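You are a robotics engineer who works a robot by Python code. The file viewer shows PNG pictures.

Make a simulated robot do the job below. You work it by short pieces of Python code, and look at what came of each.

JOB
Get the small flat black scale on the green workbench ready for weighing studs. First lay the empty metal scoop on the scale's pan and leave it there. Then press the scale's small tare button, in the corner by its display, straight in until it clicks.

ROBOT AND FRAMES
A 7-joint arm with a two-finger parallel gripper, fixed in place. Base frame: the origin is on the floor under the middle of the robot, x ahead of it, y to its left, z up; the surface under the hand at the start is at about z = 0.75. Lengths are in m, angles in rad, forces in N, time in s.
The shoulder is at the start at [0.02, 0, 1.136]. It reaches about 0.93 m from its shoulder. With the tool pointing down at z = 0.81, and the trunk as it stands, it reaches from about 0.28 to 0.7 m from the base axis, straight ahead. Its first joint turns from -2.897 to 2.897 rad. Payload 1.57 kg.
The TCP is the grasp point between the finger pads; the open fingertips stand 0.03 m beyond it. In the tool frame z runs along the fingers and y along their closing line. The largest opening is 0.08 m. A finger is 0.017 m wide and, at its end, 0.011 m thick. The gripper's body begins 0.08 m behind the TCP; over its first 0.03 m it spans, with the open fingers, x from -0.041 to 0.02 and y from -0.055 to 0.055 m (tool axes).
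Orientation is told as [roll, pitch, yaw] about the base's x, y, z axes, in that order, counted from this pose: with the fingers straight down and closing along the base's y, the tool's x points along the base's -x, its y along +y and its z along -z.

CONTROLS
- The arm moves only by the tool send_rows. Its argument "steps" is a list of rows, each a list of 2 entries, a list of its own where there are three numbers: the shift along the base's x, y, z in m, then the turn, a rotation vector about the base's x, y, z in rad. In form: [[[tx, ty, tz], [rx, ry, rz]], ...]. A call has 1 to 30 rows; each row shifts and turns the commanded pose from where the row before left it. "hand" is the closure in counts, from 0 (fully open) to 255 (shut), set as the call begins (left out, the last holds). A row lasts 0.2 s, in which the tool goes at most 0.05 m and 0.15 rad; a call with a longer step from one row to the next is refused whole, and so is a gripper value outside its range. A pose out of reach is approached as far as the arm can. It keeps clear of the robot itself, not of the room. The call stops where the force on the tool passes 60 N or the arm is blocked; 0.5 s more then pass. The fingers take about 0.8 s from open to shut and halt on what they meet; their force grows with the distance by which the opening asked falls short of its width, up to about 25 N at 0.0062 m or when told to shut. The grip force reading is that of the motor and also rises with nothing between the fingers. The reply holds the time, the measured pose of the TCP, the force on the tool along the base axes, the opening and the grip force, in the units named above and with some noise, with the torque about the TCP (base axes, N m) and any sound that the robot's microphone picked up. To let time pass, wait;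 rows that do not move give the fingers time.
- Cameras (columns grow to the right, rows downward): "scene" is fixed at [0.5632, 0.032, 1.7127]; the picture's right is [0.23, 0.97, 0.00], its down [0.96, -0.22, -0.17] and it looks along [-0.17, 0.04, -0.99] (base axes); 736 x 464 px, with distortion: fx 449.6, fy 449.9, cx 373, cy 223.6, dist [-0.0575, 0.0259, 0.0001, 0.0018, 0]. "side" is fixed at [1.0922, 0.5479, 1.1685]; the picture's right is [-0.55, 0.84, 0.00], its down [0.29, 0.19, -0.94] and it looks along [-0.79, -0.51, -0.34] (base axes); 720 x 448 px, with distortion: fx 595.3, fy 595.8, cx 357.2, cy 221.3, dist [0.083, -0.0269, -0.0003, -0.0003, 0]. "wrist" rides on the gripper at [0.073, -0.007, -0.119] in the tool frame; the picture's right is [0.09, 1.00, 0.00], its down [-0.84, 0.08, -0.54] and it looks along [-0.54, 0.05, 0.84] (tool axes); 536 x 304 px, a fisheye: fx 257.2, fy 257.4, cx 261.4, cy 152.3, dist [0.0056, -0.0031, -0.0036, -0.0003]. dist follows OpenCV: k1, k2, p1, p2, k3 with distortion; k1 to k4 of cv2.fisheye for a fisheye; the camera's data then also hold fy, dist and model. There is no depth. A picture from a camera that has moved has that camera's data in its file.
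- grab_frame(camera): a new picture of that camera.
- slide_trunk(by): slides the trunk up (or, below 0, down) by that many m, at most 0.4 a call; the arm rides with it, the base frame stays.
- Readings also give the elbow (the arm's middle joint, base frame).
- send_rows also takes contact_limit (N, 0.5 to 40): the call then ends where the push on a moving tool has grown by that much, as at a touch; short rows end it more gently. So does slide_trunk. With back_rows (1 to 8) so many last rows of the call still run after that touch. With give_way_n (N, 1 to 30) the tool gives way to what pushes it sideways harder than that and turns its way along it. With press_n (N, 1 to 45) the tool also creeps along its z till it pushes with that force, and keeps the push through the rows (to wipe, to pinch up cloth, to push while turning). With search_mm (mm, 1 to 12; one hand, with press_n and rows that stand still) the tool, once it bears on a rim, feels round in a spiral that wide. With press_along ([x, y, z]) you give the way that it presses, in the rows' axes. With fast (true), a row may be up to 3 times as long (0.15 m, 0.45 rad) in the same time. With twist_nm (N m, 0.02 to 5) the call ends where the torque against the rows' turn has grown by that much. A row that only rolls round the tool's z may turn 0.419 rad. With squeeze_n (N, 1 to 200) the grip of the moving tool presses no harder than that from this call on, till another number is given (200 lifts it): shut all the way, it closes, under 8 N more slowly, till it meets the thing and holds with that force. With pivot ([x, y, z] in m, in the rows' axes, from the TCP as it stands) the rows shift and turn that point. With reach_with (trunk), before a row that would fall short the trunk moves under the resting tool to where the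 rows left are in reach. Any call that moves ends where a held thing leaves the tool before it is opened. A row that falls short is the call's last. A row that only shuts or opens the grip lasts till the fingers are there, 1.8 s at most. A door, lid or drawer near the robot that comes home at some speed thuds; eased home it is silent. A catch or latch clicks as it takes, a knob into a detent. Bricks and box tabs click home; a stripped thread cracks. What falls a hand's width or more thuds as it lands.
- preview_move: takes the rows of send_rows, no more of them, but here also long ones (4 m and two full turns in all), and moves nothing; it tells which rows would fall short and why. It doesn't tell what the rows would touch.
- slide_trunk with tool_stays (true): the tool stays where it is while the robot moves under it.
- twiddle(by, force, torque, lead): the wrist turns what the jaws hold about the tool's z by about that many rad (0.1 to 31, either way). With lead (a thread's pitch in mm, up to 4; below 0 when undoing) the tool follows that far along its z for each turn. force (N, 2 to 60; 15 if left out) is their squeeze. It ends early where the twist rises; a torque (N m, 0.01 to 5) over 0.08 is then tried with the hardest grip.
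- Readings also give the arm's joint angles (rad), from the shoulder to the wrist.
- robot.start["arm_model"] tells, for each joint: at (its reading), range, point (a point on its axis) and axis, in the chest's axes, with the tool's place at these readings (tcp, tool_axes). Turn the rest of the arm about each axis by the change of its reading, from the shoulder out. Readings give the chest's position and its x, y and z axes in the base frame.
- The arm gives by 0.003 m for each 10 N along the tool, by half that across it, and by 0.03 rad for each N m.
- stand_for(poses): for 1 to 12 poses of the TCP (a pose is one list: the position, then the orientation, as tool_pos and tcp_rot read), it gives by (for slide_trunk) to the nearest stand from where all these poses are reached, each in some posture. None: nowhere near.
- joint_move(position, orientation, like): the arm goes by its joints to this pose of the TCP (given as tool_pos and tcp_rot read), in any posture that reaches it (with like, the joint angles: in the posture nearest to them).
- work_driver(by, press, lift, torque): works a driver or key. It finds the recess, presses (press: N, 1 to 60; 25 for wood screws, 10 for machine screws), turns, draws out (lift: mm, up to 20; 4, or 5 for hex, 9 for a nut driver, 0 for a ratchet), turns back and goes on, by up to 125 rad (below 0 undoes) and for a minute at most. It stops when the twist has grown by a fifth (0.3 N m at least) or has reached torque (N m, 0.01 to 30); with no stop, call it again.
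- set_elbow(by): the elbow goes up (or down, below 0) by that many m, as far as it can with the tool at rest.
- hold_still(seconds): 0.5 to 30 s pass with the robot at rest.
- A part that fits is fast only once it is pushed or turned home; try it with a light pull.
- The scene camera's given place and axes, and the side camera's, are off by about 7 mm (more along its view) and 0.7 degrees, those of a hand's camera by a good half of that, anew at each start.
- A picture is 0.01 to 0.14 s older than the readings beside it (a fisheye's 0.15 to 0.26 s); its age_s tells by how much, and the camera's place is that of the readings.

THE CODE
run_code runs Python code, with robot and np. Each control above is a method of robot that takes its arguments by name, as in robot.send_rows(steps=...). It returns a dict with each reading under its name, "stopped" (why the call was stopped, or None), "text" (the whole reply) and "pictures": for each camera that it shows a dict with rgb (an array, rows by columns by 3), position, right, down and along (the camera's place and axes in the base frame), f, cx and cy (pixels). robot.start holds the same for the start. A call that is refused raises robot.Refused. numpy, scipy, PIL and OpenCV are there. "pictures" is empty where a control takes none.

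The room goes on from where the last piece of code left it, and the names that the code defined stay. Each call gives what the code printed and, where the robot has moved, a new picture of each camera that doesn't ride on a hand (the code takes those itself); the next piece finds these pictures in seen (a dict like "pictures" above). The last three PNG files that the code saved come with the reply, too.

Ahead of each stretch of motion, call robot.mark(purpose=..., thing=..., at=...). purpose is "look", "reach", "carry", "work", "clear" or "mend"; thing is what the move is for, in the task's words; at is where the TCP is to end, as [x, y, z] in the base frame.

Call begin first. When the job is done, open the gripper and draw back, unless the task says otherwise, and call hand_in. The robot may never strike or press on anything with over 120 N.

Request:
begin()

```text
The code runs in /workdir/runs/start0.
t: 0.0
tool_pos: [0.3021, 0.3496, 0.9896]
tcp_rot: [0.0, -0.002, -0.001]
contact_force: [0.1, -0.1, 0.0]
ft_torque: [-0.01, 0.02, -0.05]
width: 0.0802
grip_force: 0.1
joint angles: [-0.592, 0.497, 0.374, 1.925, -0.255, 0.764, 1.11]
elbow: [0.1769, 0.1226, 1.4381]
trunk travel left (down, up): [-0.316, 0.164]
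chest position: [0.0002, -0.0, 1.1361]
chest axes: [[1.0, -0.0002, 0.0], [0.0002, 1.0, 0.0], [0.0, 0.0, 1.0]]
at 0 s; pictures: scene, side
```

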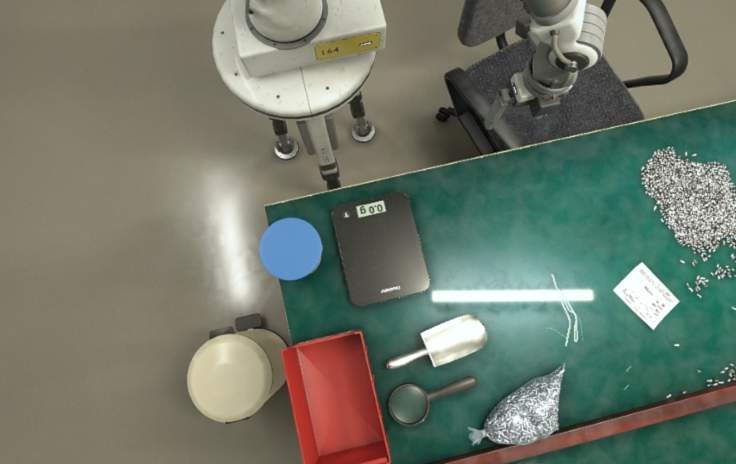

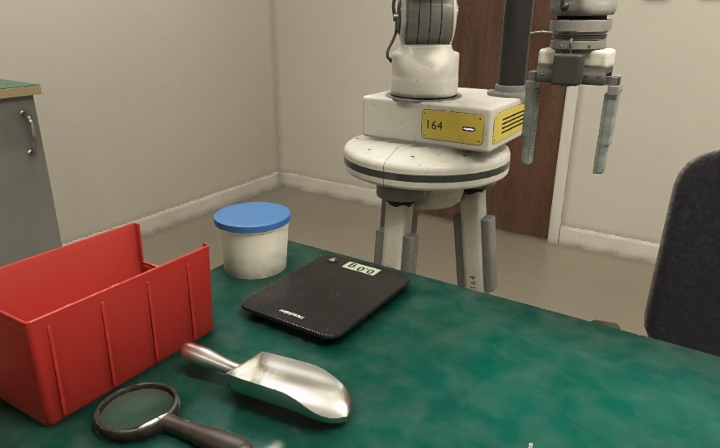

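```python
import cv2
from PIL import Image
print(robot.start.keys())
P=robot.start['pictures']
for k,v in P.items():
    print(k,{a:(b if a!='rgb' else b.shape) for a,b in v.items()})
def crop(im,x0,y0,x1,y1,s,name):
    c=cv2.resize(im[y0:y1,x0:x1],None,fx=s,fy=s,interpolation=cv2.INTER_CUBIC)
    Image.fromarray(c).save(name)
crop(P['scene']['rgb'],310,180,510,440,4,'a.png')
crop(P['side']['rgb'],160,230,430,448,4,'b.png')
w=robot.grab_frame(camera='wrist')
print(w.keys(), w['text'])
Image.fromarray(cv2.resize(w['pictures']['wrist']['rgb'],None,fx=2,fy=2)).save('c.png')
print(robot.start['arm_model'])
```

```text
dict_keys(['stopped', 'text', 't', 'tool_pos', 'tcp_rot', 'contact_force', 'ft_torque', 'width', 'grip_force', 'joint angles', 'elbow', 'trunk travel left (down, up)', 'chest position', 'chest axes', 'pictures', 'arm_model'])
scene {'position': array([0.5632, 0.032 , 1.7127]), 'right': array([0.2276, 0.9738, 0.    ]), 'down': array([ 0.9596, -0.2243, -0.1697]), 'along': array([-0.1652,  0.0386, -0.9855]), 'f': 449.6, 'cx': 373.0, 'cy': 223.6, 'fy': 449.9, 'dist': array([-0.0575,  0.0259,  0.0001,  0.0018,  0.    ]), 'model': 'radial', 'age_s': 0.095, 'rgb': (464, 736, 3)}
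wrist {'position': array([0.2275, 0.343 , 1.1084]), 'right': array([-0.0908,  0.9959, -0.0019]), 'down': array([0.8361, 0.0773, 0.5431]), 'along': array([ 0.5411,  0.0478, -0.8397]), 'f': 257.2, 'cx': 261.4, 'cy': 152.3, 'fy': 257.4, 'dist': array([ 0.0056, -0.0031, -0.0036, -0.0003]), 'model': 'fisheye', 'age_s': 0.185, 'rgb': (304, 536, 3)}
side {'position': array([1.0922, 0.5479, 1.1685]), 'right': array([-0.5472,  0.837 ,  0.    ]), 'down': array([ 0.2885,  0.1886, -0.9387]), 'along': array([-0.7857, -0.5137, -0.3447]), 'f': 595.3, 'cx': 357.2, 'cy': 221.3, 'fy': 595.8, 'dist': array([ 0.083 , -0.0269, -0.0003, -0.0003,  0.    ]), 'model': 'radial', 'age_s': 0.096, 'rgb': (448, 720, 3)}
dict_keys(['stopped', 'text', 'taken', 'pictures']) taken
{'at': [-0.59184, 0.49742, 0.37385, 1.92475, -0.25447, 0.76515, 1.10951], 'range': [[-2.86234, 2.86234], [-1.46608, 2.05949], [-2.56563, 2.56563], [0.03491, 2.56563], [-2.86234, 2.86234], [-2.00713, 2.00713], [-3.00197, 3.00197]], 'point': [[0.02, 0.0, -0.14], [0.02, 0.0, 0.0], [0.0628, 0.0287, 0.0949], [0.1788, 0.1218, 0.3012], [0.2307, 0.2068, 0.2457], [0.302, 0.3502, 0.0789], [0.3021, 0.3502, 0.0089]], 'axis': [[0.0, 0.0, -1.0], [-0.5579, 0.8299, 0.0], [0.396, 0.2662, 0.8788], [-0.7857, 0.5935, 0.1742], [0.3086, 0.6202, -0.7212], [-0.8954, 0.4453, -0.0001], [0.0002, 0.0, -1.0]], 'slides': [False, False, False, False, False, False, False], 'tcp': [0.3021, 0.3502, -0.1461], 'tool_axes': [[-1.0, 0.0003, -0.0002], [0.0003, 1.0, 0.0], [0.0002, 0.0, -1.0]]}
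at 0 s; pictures: a.png, b.png, c.png
```

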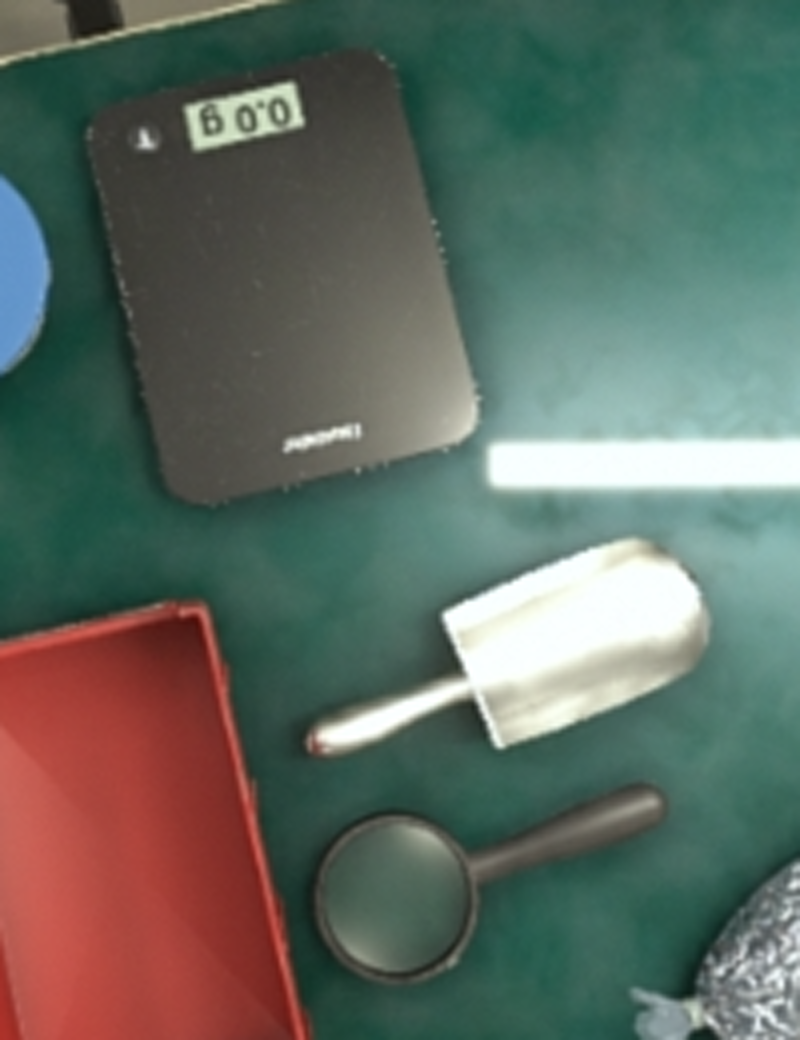

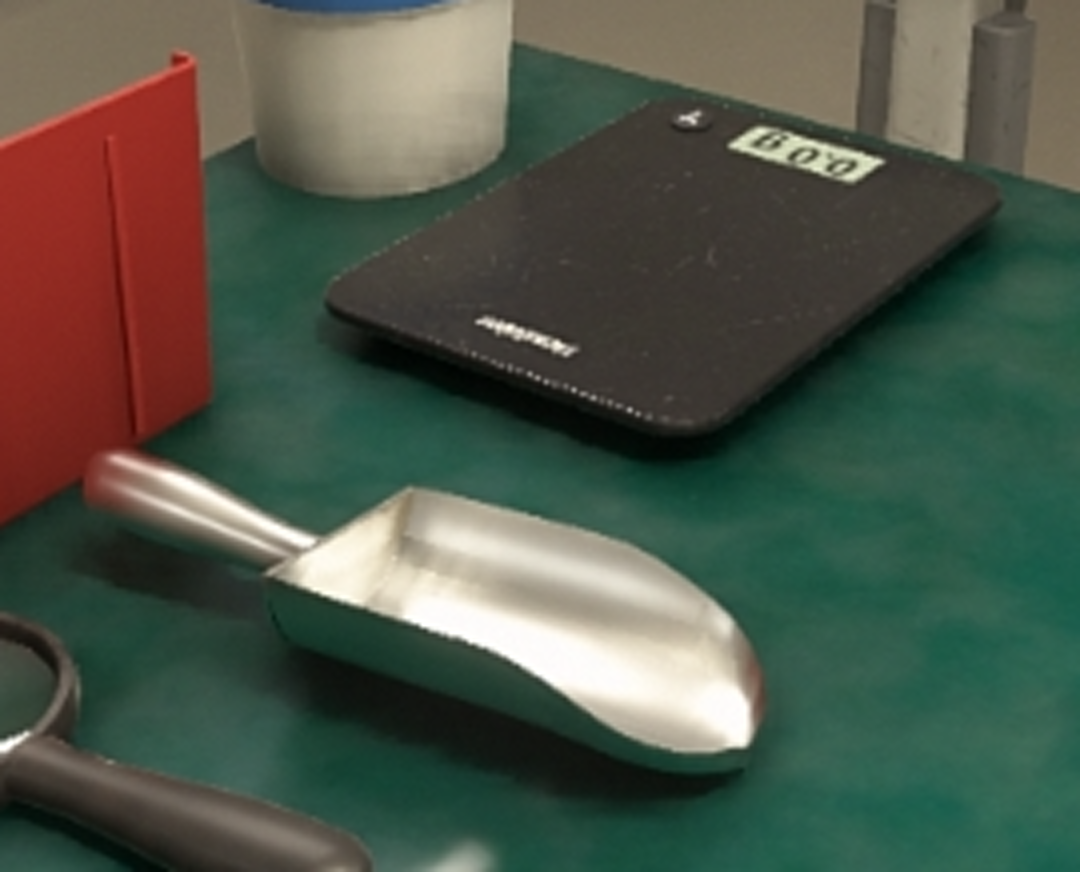

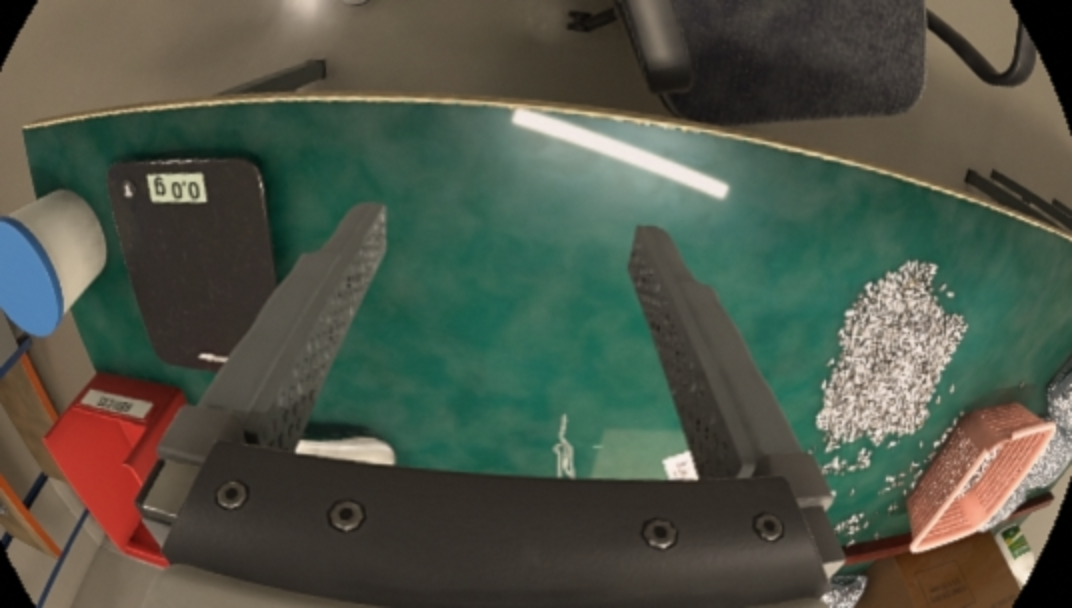

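```python
W0=w['pictures']['wrist']
def K(c): return np.array([[c['f'],0,c['cx']],[0,c['fy'],c['cy']],[0,0,1.]])
def Rm(c):
    R=np.array([c['right'],c['down'],c['along']]).T
    u,s,vt=np.linalg.svd(R); return u@vt
def ray(c,u,v):
    p=np.array([[[u,v]]],float)
    if c['model']=='fisheye': n=cv2.fisheye.undistortPoints(p,K(c),np.array(c['dist']))
    else: n=cv2.undistortPoints(p,K(c),np.array(c['dist']))
    d=Rm(c)@np.array([n[0,0,0],n[0,0,1],1]); return np.array(c['position']),d/np.linalg.norm(d)
def proj(c,X):
    X=np.atleast_2d(np.array(X,float)); Y=(X-c['position'])@Rm(c)
    if c['model']=='fisheye': p,_=cv2.fisheye.projectPoints(Y.reshape(-1,1,3),np.zeros(3),np.zeros(3),K(c),np.array(c['dist']))
    else: p,_=cv2.projectPoints(Y,np.zeros(3),np.zeros(3),K(c),np.array(c['dist']))
    return p.reshape(-1,2)
def onz(c,u,v,z):
    o,d=ray(c,u,v); return o+d*(z-o[2])/d[2]
def tri(*obs):
    A=np.zeros((3,3));b=np.zeros(3);rs=[]
    for c,u,v in obs:
        o,d=ray(c,u,v);M=np.eye(3)-np.outer(d,d);A+=M;b+=M@o;rs.append((o,M))
    X=np.linalg.solve(A,b); return X.round(4),[round(float(np.linalg.norm(M@(X-o))),4) for o,M in rs]
S=P['scene'];D=P['side']
a=lambda x,y:(S,310+(x+.5)/4-.5,180+(y+.5)/4-.5)
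b=lambda x,y:(D,160+(x+.5)/4-.5,230+(y+.5)/4-.5)
c=lambda x,y:(W0,(x+.5)/2-.5,(y+.5)/2-.5)
print('button',tri(a(144,138),b(691,119)),tri(a(144,138),b(691,119),c(128,190)))
print('disp1',tri(a(184,103),b(757,124)),tri(a(184,103),b(757,124),c(147,174)))
print('disp2',tri(a(296,82),b(886,158)),tri(a(296,82),b(886,158),c(204,173)))
print('disp3',tri(a(305,129),b(856,184)),tri(a(305,129),b(856,184),c(208,202)))
print('disp4',tri(a(193,152),b(727,146)),tri(a(193,152),b(727,146),c(151,202)))
print('logo',tri(a(322,438),b(527,336)))
print('scoop back corner near robot',tri(a(443,612),b(412,488)))
print('scoop back corner far',tri(a(497,747),b(266,574)))
print('handle end',tri(a(308,743),b(88,478)))
print('handle root',tri(a(470,686),b(305,552)))
print('scoop tip',tri(a(704,598),b(757,735)))
print('table corner', tri((S,265,206),c(23,129)))
```

```text
button (array([0.3692, 0.0206, 0.7732]), [0.0051, 0.0051]) (array([0.3645, 0.0182, 0.7698]), [0.0073, 0.0046, 0.0042])
disp1 (array([0.3558, 0.0451, 0.772 ]), [0.0043, 0.0043]) (array([0.3511, 0.043 , 0.7684]), [0.0066, 0.0039, 0.004])
disp2 (array([0.358 , 0.1068, 0.7729]), [0.0052, 0.0052]) (array([0.3523, 0.1047, 0.7684]), [0.0079, 0.0049, 0.0047])
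disp3 (array([0.3829, 0.1067, 0.7713]), [0.0066, 0.0066]) (array([0.3774, 0.1042, 0.7672]), [0.0089, 0.0063, 0.005])
disp4 (array([0.3815, 0.0454, 0.7718]), [0.0064, 0.0064]) (array([0.3766, 0.0428, 0.7684]), [0.0085, 0.006, 0.0047])
logo (array([0.544 , 0.0762, 0.7713]), [0.0055, 0.0055])
scoop back corner near robot (array([0.6436, 0.1147, 0.7787]), [0.005, 0.005])
scoop back corner far (array([0.7117, 0.1239, 0.7919]), [0.0055, 0.0055])
handle end (array([0.6911, 0.0319, 0.7798]), [0.0038, 0.0038])
handle root (array([0.6844, 0.1163, 0.7809]), [0.0015, 0.0015])
scoop tip (array([0.6681, 0.2514, 0.7645]), [0.0075, 0.0075])
table corner (array([ 0.3024, -0.156 ,  0.7437]), [0.0057, 0.0057])
at 0 s; pictures: none, as the robot has not moved
```

```python
from scipy.spatial.transform import Rotation as Ro
R0=np.diag([-1.,1,-1])
def toolR(rpy): return Ro.from_euler('xyz',rpy).as_matrix()@R0
tp=np.array(robot.start['tool_pos']);TR=toolR(robot.start['tcp_rot'])
def tips(tp,TR,wd):
    return np.array([tp+TR@np.array([sx*0.0085,sy*(wd/2+t),0.03]) for sy in(-1,1) for sx,t in((-1,0),(1,0),(1,0.011),(-1,0.011))])
def cropm(c,x0,y0,x1,y1,s,name,pts=None,col=(255,0,0)):
    im=cv2.resize(c['rgb'][y0:y1,x0:x1],None,fx=s,fy=s,interpolation=cv2.INTER_CUBIC).copy()
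    if pts is not None:
        for u,v in proj(c,pts):
            cv2.circle(im,(int(round((u-x0+.5)*s-.5)),int(round((v-y0+.5)*s-.5))),2,col,-1)
    Image.fromarray(im).save(name)
T=tips(tp,TR,0.08)
cropm(D,500,120,630,190,8,'a.png',T)
cropm(S,470,60,600,150,8,'b.png',T)
cropm(W0,150,80,370,180,5,'c.png',T)
print(robot.stand_for(poses=[[0.685,0.085,0.785,0,0,-1.45],[0.685,0.085,0.86,0,0,-1.45],[0.49,0.0,0.80,0,0,-1.45],[0.365,0.02,0.80,0,0,-1.45]]))
print('bin corner',tri(a(205,603),b(190,58)))
print('tub top',tri((S,290.5,249),(D,252,215)))
for p in [(88,108),(392,42),(486,440),(170,515)]: print(onz(*a(*p),0.77))
```

```text
{'stopped': None, 'text': 'by: None', 'by': None, 'pictures': {}}
bin corner (array([6.079e-01, 1.000e-04, 8.786e-01]), [0.0024, 0.0024])
tub top (array([ 0.4261, -0.0978,  0.8446]), [0.0055, 0.0055])
[ 0.34903193 -0.00904288  0.77      ]
[0.35086822 0.15826764 0.77      ]
[0.56813998 0.15484494 0.77      ]
[ 0.56820209 -0.01351563  0.77      ]
at 0 s; pictures: scene, side, a.png, b.png, c.png
```

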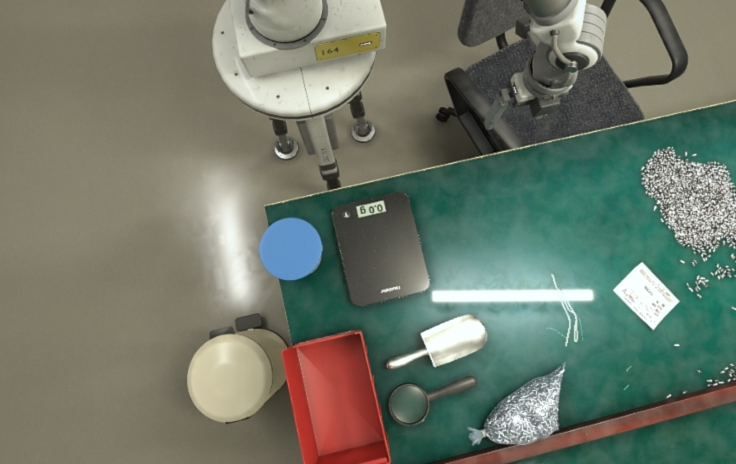

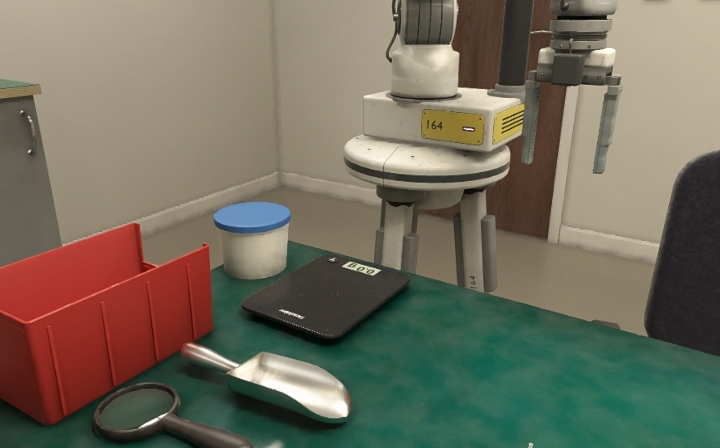

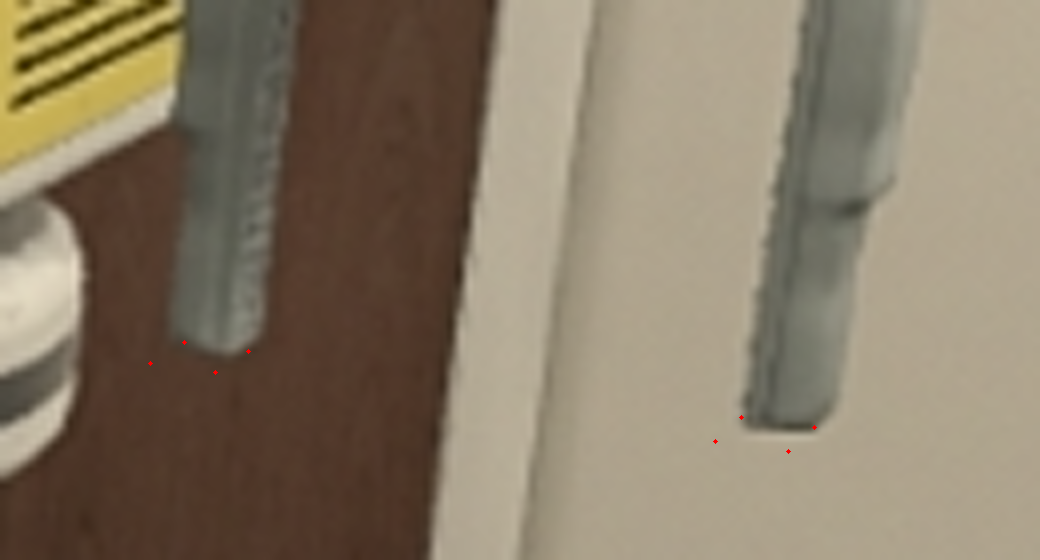

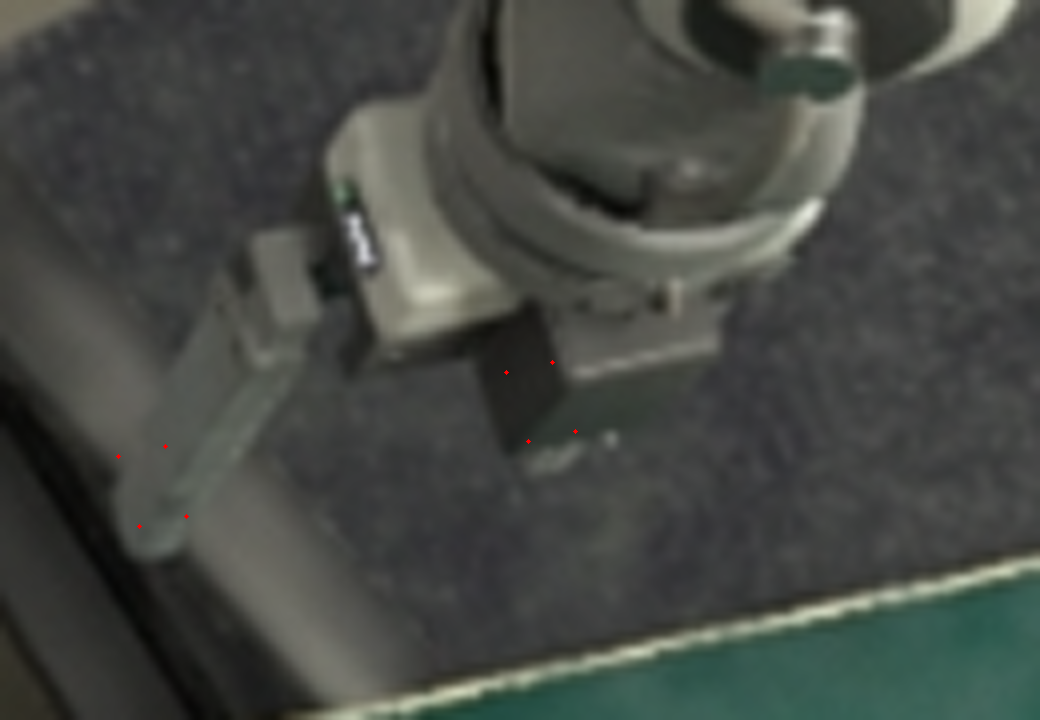

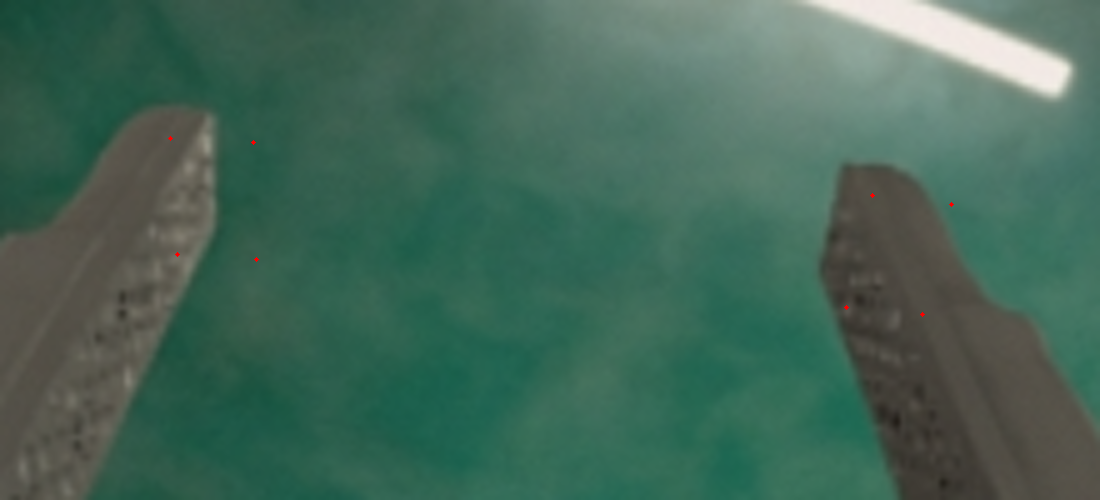

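```python
for p in [[0.685,0.085,0.785,0,0,-1.45],[0.685,0.085,0.86,0,0,-1.45],[0.49,0.0,0.80,0,0,-1.45],[0.365,0.02,0.80,0,0,-1.45],[0.365,0.02,0.80,0,0,0]]:
    print(p,robot.stand_for(poses=[p])['text'])
def prev(poses,start=None):
    p0=np.array(start[0] if start else tp);r0=Ro.from_euler('xyz',start[1] if start else [0,0,0]);rows=[]
    for p in poses:
        r=Ro.from_euler('xyz',p[3:]);rows.append([(np.array(p[:3])-p0).tolist(),(r*r0.inv()).as_rotvec().tolist()]);p0=np.array(p[:3]);r0=r
    return robot.preview_move(steps=rows)['text']
print(prev([[0.685,0.085,0.88,0,0,-1.45],[0.685,0.085,0.795,0,0,-1.45],[0.685,0.085,0.86,0,0,-1.45],[0.49,0.0,0.82,0,0,-1.45],[0.49,0.0,0.88,0,0,-1.45],[0.365,0.02,0.85,0,0,-1.45],[0.365,0.02,0.80,0,0,-1.45]]))
```

```text
[0.685, 0.085, 0.785, 0, 0, -1.45] by: None
[0.685, 0.085, 0.86, 0, 0, -1.45] by: None
[0.49, 0.0, 0.8, 0, 0, -1.45] by: 0.0
[0.365, 0.02, 0.8, 0, 0, -1.45] by: 0.0
[0.365, 0.02, 0.8, 0, 0, 0] by: 0.0
every row is in reach
at 0 s; pictures: scene, side
```

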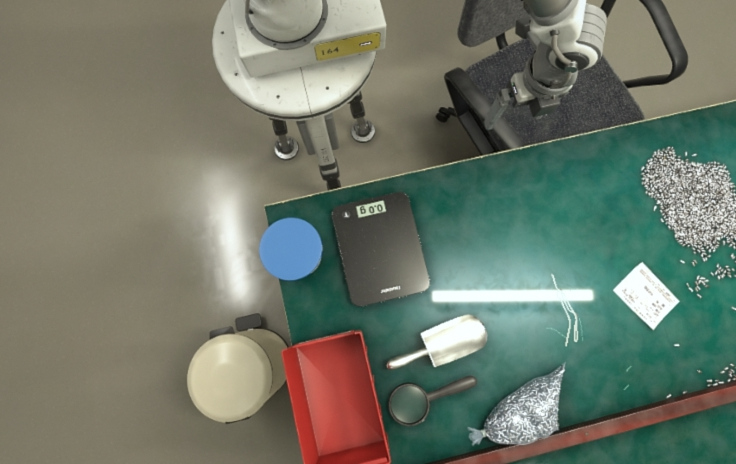

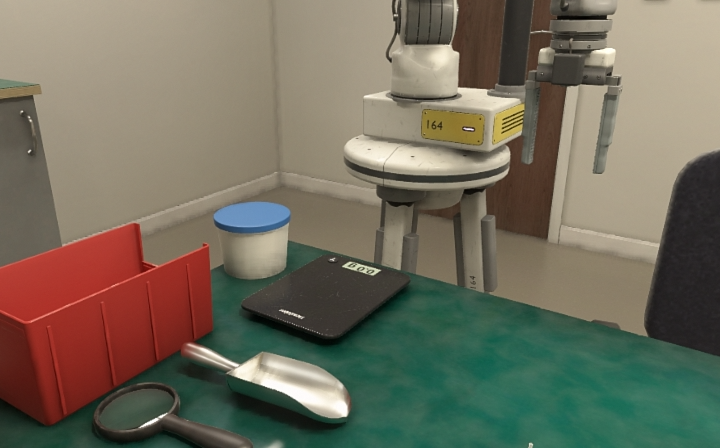

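```python
def avg(cam,n=6):
    fs=[robot.grab_frame(camera=cam)['pictures'][cam] for _ in range(n)]
    c=dict(fs[-1]);c['rgb']=np.mean([f['rgb'].astype(float) for f in fs],0).round().astype(np.uint8)
    for k in('position','right','down','along'): c[k]=np.mean([f[k] for f in fs],0)
    return c
S=avg('scene');D=avg('side');W0=avg('wrist')
cropm(S,378,300,498,390,9,'a.png')
cropm(D,170,330,360,435,6,'b.png')
cropm(D,315,245,395,290,12,'c.png')
```

```text
at 0 s; pictures: a.png, b.png, c.png
```

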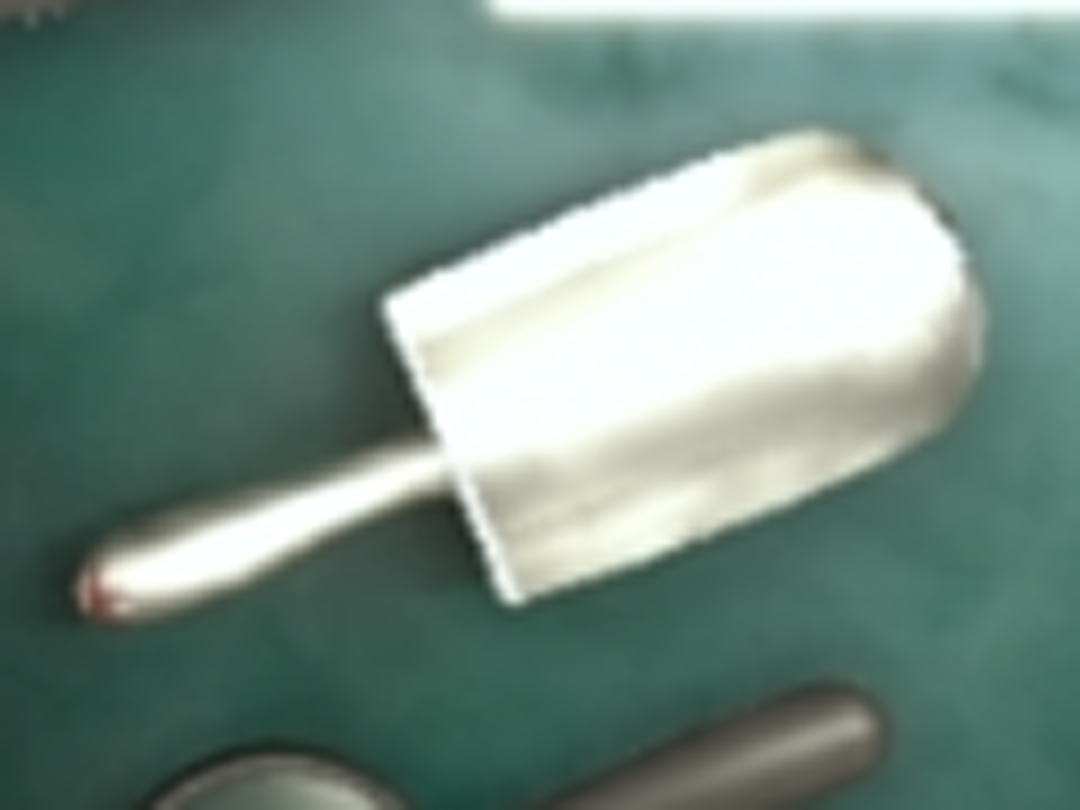

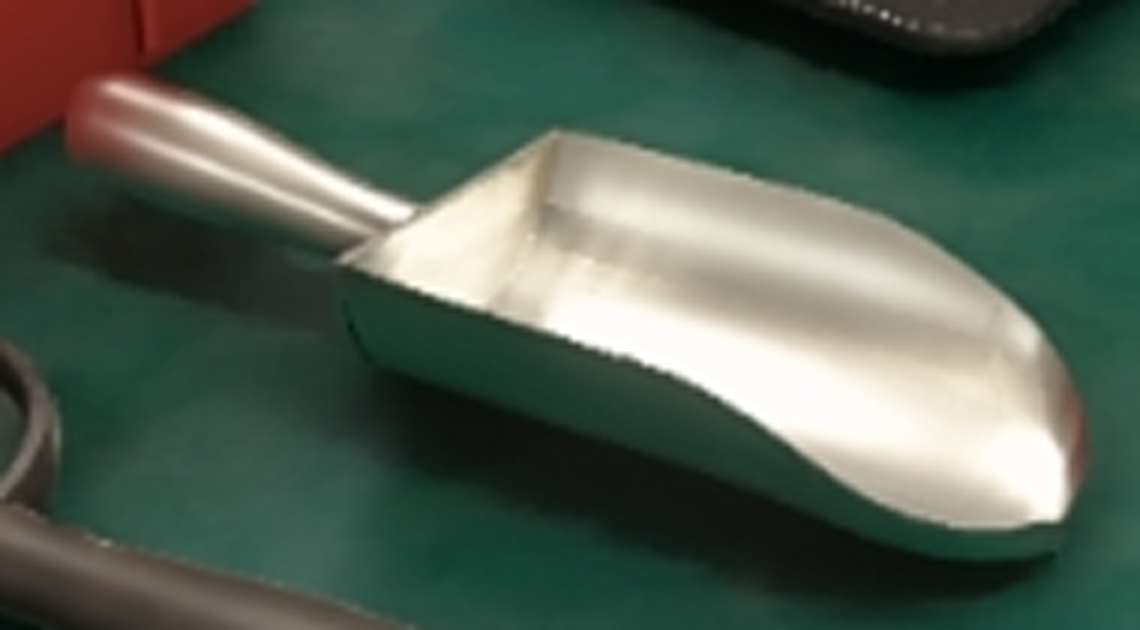

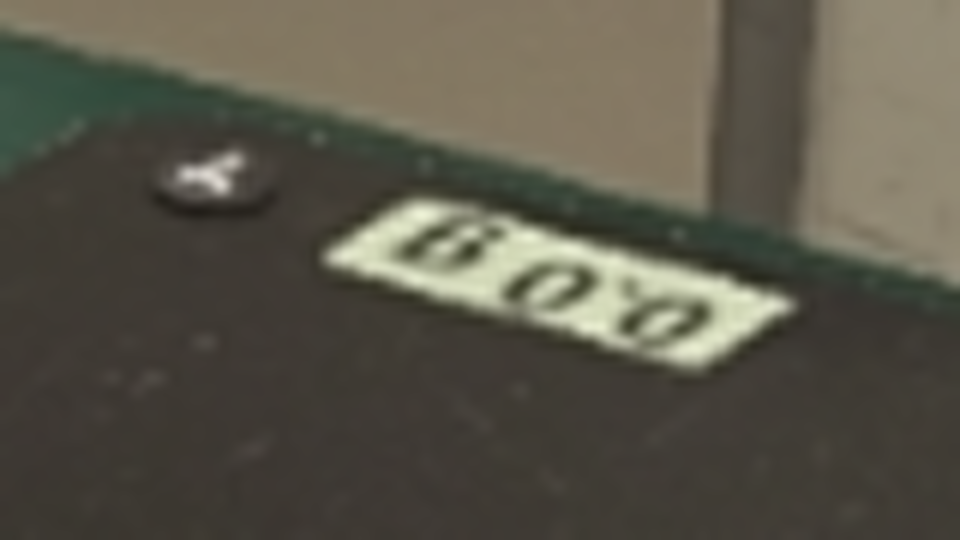

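```python
from scipy.optimize import least_squares
S['nm']='scene';D['nm']='side';W0['nm']='wrist'
def px(c,x0,y0,s): return lambda x,y:(c,x0+(x+.5)/s-.5,y0+(y+.5)/s-.5)
a=px(S,310,180,4);b=px(D,160,230,4);c=px(W0,0,0,2)
a9=px(S,378,300,9);b6=px(D,170,330,6);b12=px(D,315,245,12)
OBS={'button':[a(144,138),b12(213,175),c(128,190)],
'd1':[a(184,103),b12(413,193),c(147,174)],'d2':[a(296,82),b12(802,298),c(204,173)],'d3':[a(305,129),b12(702,373),c(208,202)],'d4':[a(193,152),b12(317,260),c(151,202)],
'logo':[a(322,438),b(527,336)],
'sn':[a9(385,303),b6(556,131)],'sf':[a9(510,603),b6(337,263)],
'tc':[(S,265,206),c(23,129)]}
fs=px(D,500,120,8);fsc=px(S,470,60,8);fw=px(W0,150,80,5)
tl=lambda v,tp=tp,TR=TR:tp+TR@np.array(v)
KN=[(tl([-0.0085,-0.04,0.03]),fs(235,357),1.),(tl([-0.0085,0.04,0.03]),fs(742,428),1.),
    (tl([-0.0085,-0.045,0.03]),fsc(160,555),1.5),
    (tl([0.0085,-0.04,0.03]),fw(214,110),1.),(tl([-0.0085,-0.04,0.03]),fw(217,228),1.),
    (tl([0.0085,0.04,0.03]),fw(843,162),1.),(tl([-0.0085,0.04,0.03]),fw(819,270),1.)]
IDX={'scene':0,'side':1,'wrist':2}
def corr(c,x):
    q=x[6*IDX[c['nm']]:6*IDX[c['nm']]+6];R=Rm(c);d=dict(c)
    d['position']=np.array(c['position'])+R@q[:3];R2=R@Ro.from_rotvec(q[3:]).as_matrix()
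    d['right'],d['down'],d['along']=R2.T;return d
def BA(extra=None):
    names=list(OBS);x0=np.r_[np.zeros(18),np.concatenate([tri(*OBS[n])[0] for n in names])]
    sg=np.array([.004,.004,.007,.007,.007,.007]*2+[.0025,.0025,.004,.004,.004,.004])
    def res(x):
        r=[x[:18]/sg];X={n:x[18+3*i:21+3*i] for i,n in enumerate(names)}
        for n in names:
            for cc,u,v in OBS[n]: r.append((proj(corr(cc,x),X[n])[0]-[u,v])/0.6)
        for Y,(cc,u,v),s in KN: r.append((proj(corr(cc,x),Y)[0]-[u,v])/s)
        zs=np.array([X[n][2] for n in('d1','d2','d3','d4','logo')]);r.append((zs-zs.mean())/0.0005)
        return np.concatenate(r)
    o=least_squares(res,x0,x_scale=0.005,diff_step=None,loss='soft_l1')
    X={n:o.x[18+3*i:21+3*i] for i,n in enumerate(names)}
    print('cost',o.cost,'\n',o.x[:18].reshape(3,6).round(4))
    for n in names: print(n,X[n].round(4),[np.round(proj(corr(cc,o.x),X[n])[0]-[u,v],1).tolist() for cc,u,v in OBS[n]])
    print([np.round(proj(corr(cc,o.x),Y)[0]-[u,v],1).tolist() for Y,(cc,u,v),s in KN])
    return o.x,X
xc,X=BA()
ct=lambda *o:tri(*[(corr(cc,xc),u,v) for cc,u,v in o])
print('handle end centre',ct(a9(115,585),b6(112,120)))
print('handle root',ct(a9(445,465),b6(405,240)))
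print('tip',ct(a9(965,265),b6(1062,520)))
for n,p in dict(mag_h0=(480,868),mag_h1=(655,803),mag_top=(395,812),binwall=(250,800)).items(): print(n,onz(corr(S,xc),*a(*p)[1:],0.76 if n!='binwall' else 0.875))
```

```text
cost 6.718139658818607 
 [[ 0.0007 -0.0018  0.0005  0.0063  0.0021 -0.0028]
 [-0.0017  0.0001  0.0018 -0.0036 -0.0012 -0.0022]
 [ 0.0044  0.0039  0.0025 -0.0013 -0.0001  0.0001]]
button [0.3652 0.0207 0.7692] [[-0.0, 0.3], [0.1, -0.0], [-0.1, -0.1]]
d1 [0.3519 0.0454 0.7673] [[-0.1, 0.8], [0.5, 0.1], [-0.3, -0.1]]
d2 [0.3526 0.1073 0.7674] [[-0.0, -0.0], [0.2, 0.3], [-0.3, 0.0]]
d3 [0.3779 0.1068 0.7672] [[0.2, -0.5], [-0.2, -0.1], [-0.1, 0.2]]
d4 [0.3773 0.0452 0.7673] [[0.1, -0.2], [-0.5, -0.1], [0.3, -0.2]]
logo [0.5405 0.0772 0.7673] [[0.1, -0.1], [-0.1, -0.0]]
sn [0.6413 0.1159 0.7757] [[0.0, -0.0], [-0.0, 0.0]]
sf [0.7095 0.1259 0.7887] [[-0.0, 0.0], [0.0, -0.0]]
tc [ 0.3019 -0.1489  0.748 ] [[-0.1, -0.2], [0.2, 0.2]]
[[0.1, -0.1], [-0.4, -0.2], [-0.6, -0.1], [0.3, -0.2], [0.5, -0.0], [-0.1, -0.3], [-0.2, 1.2]]
handle end centre (array([0.6875, 0.0419, 0.7775]), [0.0001, 0.0001])
handle root (array([0.6814, 0.1183, 0.7749]), [0.0031, 0.0031])
tip (array([0.6646, 0.2513, 0.7573]), [0.0011, 0.0011])
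mag_h0 [0.76948091 0.10519844 0.76      ]
mag_h1 [0.75912286 0.20008306 0.76      ]
mag_top [0.73293587 0.06969915 0.76      ]
binwall [0.6925114  0.00318983 0.875     ]
at 0 s; pictures: none, as the robot has not moved
```

```python
last=robot.start
def path_rows(p0,r0,pts,rpy,vmax=0.04,wmax=0.13,nmin=3):
    from scipy.interpolate import BPoly
    ctrl=np.array([p0]+list(pts),float)
    B=BPoly(ctrl[:,None,:],[0,1]);u=np.linspace(0,1,400);Q=B(u)
    L=np.r_[0,np.cumsum(np.linalg.norm(np.diff(Q,axis=0),axis=1))]
    rv=(Ro.from_euler('xyz',rpy)*Ro.from_euler('xyz',r0).inv()).as_rotvec()
    for n in range(nmin,31):
        t=(np.arange(n)+.5)/n;v=np.minimum(1,np.minimum(t,1-t)/0.25);v=np.sin(v*np.pi/2);v/=v.sum()
        if v.max()*L[-1]<=vmax and v.max()*np.linalg.norm(rv)<=wmax:break
    s=np.r_[0,np.cumsum(v)];Pp=np.array([np.interp(s*L[-1],L,Q[:,i]) for i in range(3)]).T
    return [[(Pp[i+1]-Pp[i]).tolist(),(rv*v[i]).tolist()] for i in range(n)]
def go(pts,rpy,vmax=0.04,nmin=3,**kw):
    global last
    rows=path_rows(last['tool_pos'],last['tcp_rot'],pts,rpy,vmax,nmin=nmin)
    last=robot.send_rows(steps=rows,**kw);print(len(rows),'rows\n',last['text']);return last
YAW=-1.45
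tgt=[0.681,0.092,0.855]
rows=path_rows(last['tool_pos'],last['tcp_rot'],[[0.66,0.105,0.97],tgt],[0,0,YAW])
pv=robot.preview_move(steps=rows)['text'];print(pv)
if 'every row is in reach' in pv:
    robot.mark(purpose='reach',thing='metal scoop',at=[0.681,0.092,0.79])
    go([[0.66,0.105,0.97],tgt],[0,0,YAW],hand=96)
    W1=avg('wrist',4);W1['nm']='wrist'
    Image.fromarray(cv2.resize(W1['rgb'],None,fx=2.5,fy=2.5,interpolation=cv2.INTER_CUBIC)).save('c.png')
```

```text
every row is in reach
16 rows
 t: 3.6
tool_pos: [0.6805, 0.0903, 0.8549]
tcp_rot: [-0.004, 0.004, -1.452]
contact_force: [0.0, -0.6, -0.2]
ft_torque: [0.0, -0.03, -0.02]
width: 0.0497
grip_force: 0.1
joint angles: [-0.155, 1.258, -0.049, 0.817, 0.058, 1.07, 1.564]
elbow: [0.3683, 0.0525, 1.2151]
joints allow a turn about the tool's z of: [1.571, -4.887]
trunk travel left (down, up): [-0.316, 0.164]
chest position: [0.0003, -0.0, 1.1361]
chest axes: [[1.0, 0.0, -0.0002], [0.0, 1.0, 0.0], [0.0002, 0.0, 1.0]]
at 4 s; pictures: scene, side, c.png
```

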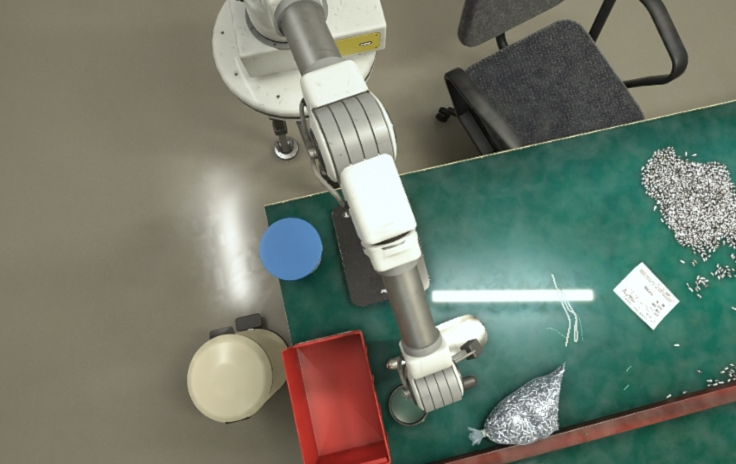

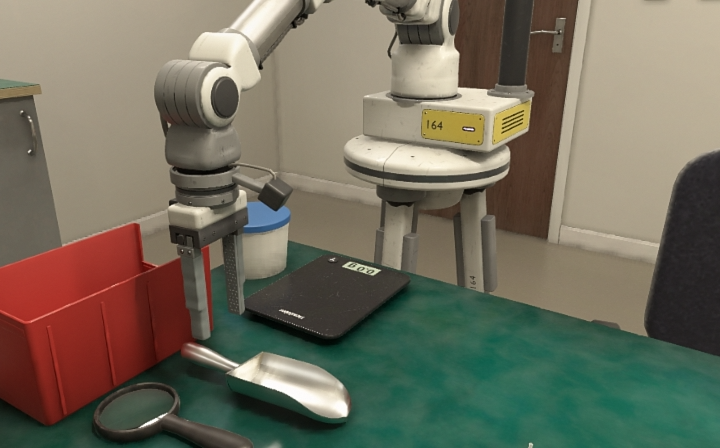

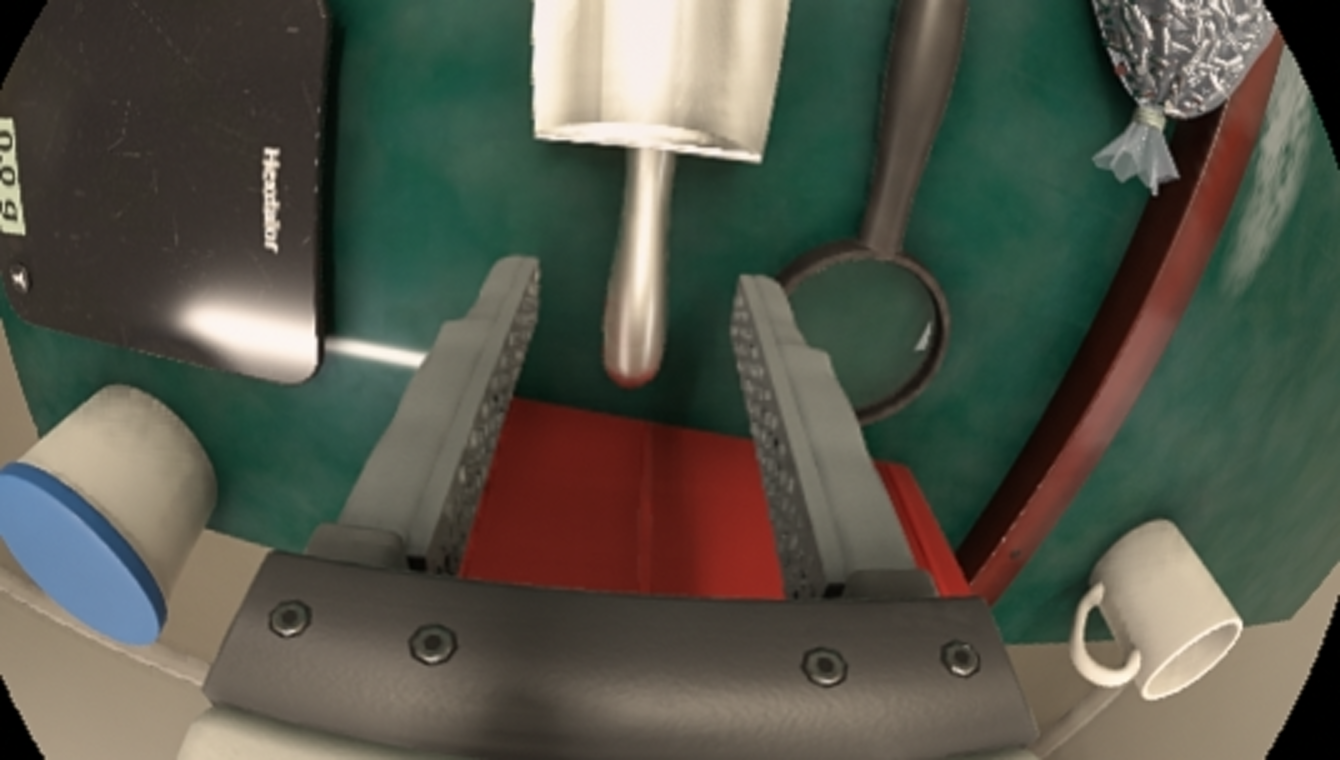

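```python
w1=px(W1,0,0,2.5)
OBS['sn'].append(w1(535,137));OBS['sf'].append(w1(761,161));OBS['logo'].append(w1(271,201));OBS['button'].append(w1(19,279));OBS['d4'].append(w1(25,236));OBS['d3'].append(w1(13,117))
tp1=np.array(last['tool_pos']);TR1=toolR(last['tcp_rot'])
xc,X=BA()
print('handle end centre',ct(a9(115,585),b6(112,120),w1(632,362)))
for p in[(650,155),(645,215),(641,260),(636,320)]: print(onz(corr(W1,xc),*w1(*p)[1:],0.775))
D1=avg('side',3);D1['nm']='side'
cropm(corr(D1,xc),160,280,300,400,7,'a.png',tips(tp1,TR1,0.0497))
cropm(corr(W1,xc),190,30,330,170,7,'b.png',np.r_[tips(tp1,TR1,0.0497),[[0.682,0.095,0.775]]])
```

```text
cost 8.40489662964695 
 [[ 0.0001 -0.0018  0.0016  0.0062  0.0018  0.0017]
 [-0.0038 -0.0004  0.0004 -0.0037  0.0005 -0.    ]
 [ 0.0044  0.004   0.0019 -0.0005 -0.0002 -0.0006]]
button [0.3651 0.0203 0.7695] [[0.1, 0.3], [0.4, -0.1], [-0.1, -0.1], [0.2, 0.1]]
d1 [0.3518 0.0447 0.7674] [[-0.1, 0.8], [0.5, 0.2], [-0.3, -0.1]]
d2 [0.3526 0.1066 0.7674] [[-0.0, -0.1], [0.2, 0.3], [-0.3, 0.1]]
d3 [0.3779 0.1061 0.7672] [[0.2, -0.6], [-0.1, -0.1], [-0.2, 0.3], [0.0, -0.0]]
d4 [0.3771 0.0447 0.7675] [[0.2, -0.2], [-0.2, -0.1], [0.3, -0.2], [0.3, 0.1]]
logo [0.5409 0.0755 0.7673] [[0.1, 0.2], [-0.4, 0.1], [-0.4, -0.1]]
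sn [0.641  0.1136 0.7753] [[-0.1, -0.0], [-0.1, -0.0], [0.0, -0.1]]
sf [0.7091 0.1233 0.788 ] [[-0.2, -0.1], [0.0, -0.0], [0.1, -0.1]]
tc [ 0.3014 -0.1489  0.7491] [[-0.1, -0.1], [0.1, 0.1]]
[[0.2, -0.0], [-0.5, -0.3], [-0.4, -0.8], [0.6, -0.1], [0.8, 0.0], [-0.3, -0.1], [-0.3, 1.3]]
handle end centre (array([0.687 , 0.0399, 0.7769]), [0.0001, 0.0008, 0.0007])
[0.67742813 0.11458938 0.775     ]
[0.68005154 0.09472224 0.775     ]
[0.682014   0.07900654 0.775     ]
[0.68488646 0.05659963 0.775     ]
at 4 s; pictures: a.png, b.png
```

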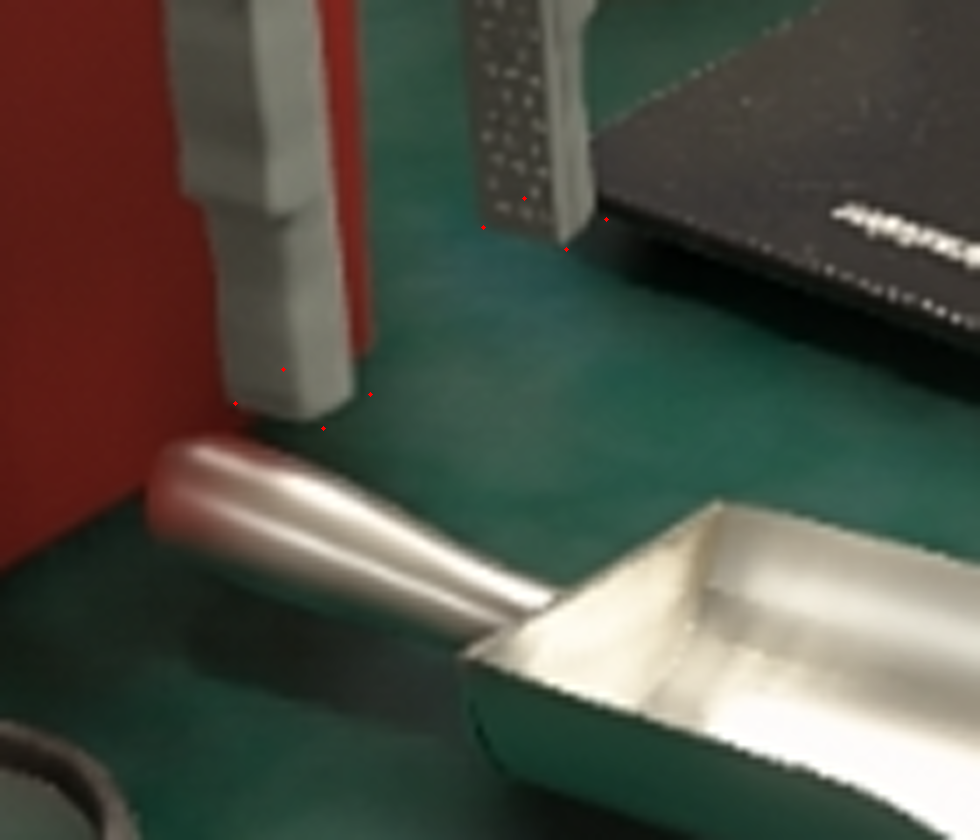

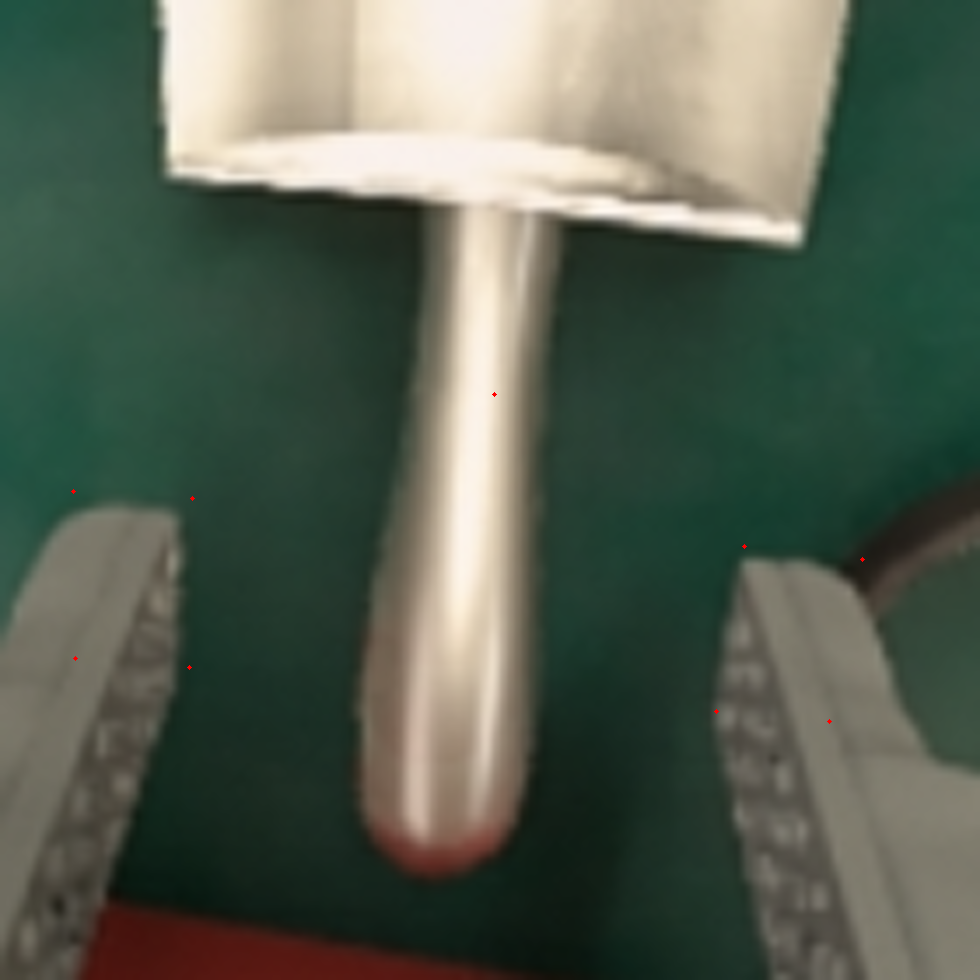

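```python
robot.mark(purpose='reach',thing='metal scoop',at=[0.6793,0.1005,0.788])
go([[0.6793,0.1005,0.83],[0.6793,0.1005,0.788]],[0,0,YAW+0.008],vmax=0.018)
if not last['stopped'] and np.linalg.norm(last['contact_force'])<3:
    last=robot.send_rows(steps=[[[0,0,0],[0,0,0]]],hand=255);print(last['text'])
W2=avg('wrist',2);W2['nm']='wrist'
Image.fromarray(cv2.resize(W2['rgb'],None,fx=2,fy=2,interpolation=cv2.INTER_CUBIC)).save('c.png')
D2=avg('side',2);D2['nm']='side';cropm(D2,170,330,360,435,6,'b.png')
```

```text
5 rows
 t: 5.0
tool_pos: [0.6783, 0.1024, 0.7885]
tcp_rot: [0.005, 0.001, -1.442]
contact_force: [0.0, -0.3, 0.2]
ft_torque: [0.04, 0.0, -0.01]
width: 0.0497
grip_force: 0.2
joint angles: [-0.173, 1.391, -0.052, 0.747, 0.059, 0.998, 1.573]
elbow: [0.3778, 0.0595, 1.1676]
joints allow a turn about the tool's z of: [1.571, -4.887]
trunk travel left (down, up): [-0.316, 0.164]
chest position: [0.0001, -0.0, 1.1361]
chest axes: [[1.0, 0.0, 0.0001], [0.0, 1.0, 0.0], [-0.0001, 0.0, 1.0]]
t: 5.8
tool_pos: [0.6784, 0.1028, 0.7881]
tcp_rot: [0.005, 0.001, -1.442]
contact_force: [0.7, -0.2, -0.8]
mean force: [0.11, -0.19, 0.03]
ft_torque: [0.0, -0.03, 0.0]
width: 0.0165
grip_force: 25.3
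joint angles: [-0.173, 1.393, -0.052, 0.747, 0.061, 0.998, 1.573]
elbow: [0.3778, 0.0595, 1.1676]
joints allow a turn about the tool's z of: [1.571, -4.887]
trunk travel left (down, up): [-0.316, 0.164]
chest position: [0.0002, -0.0, 1.1361]
chest axes: [[1.0, 0.0, 0.0], [0.0, 1.0, 0.0], [0.0, 0.0, 1.0]]
at 6 s; pictures: scene, side, c.png, b.png
```

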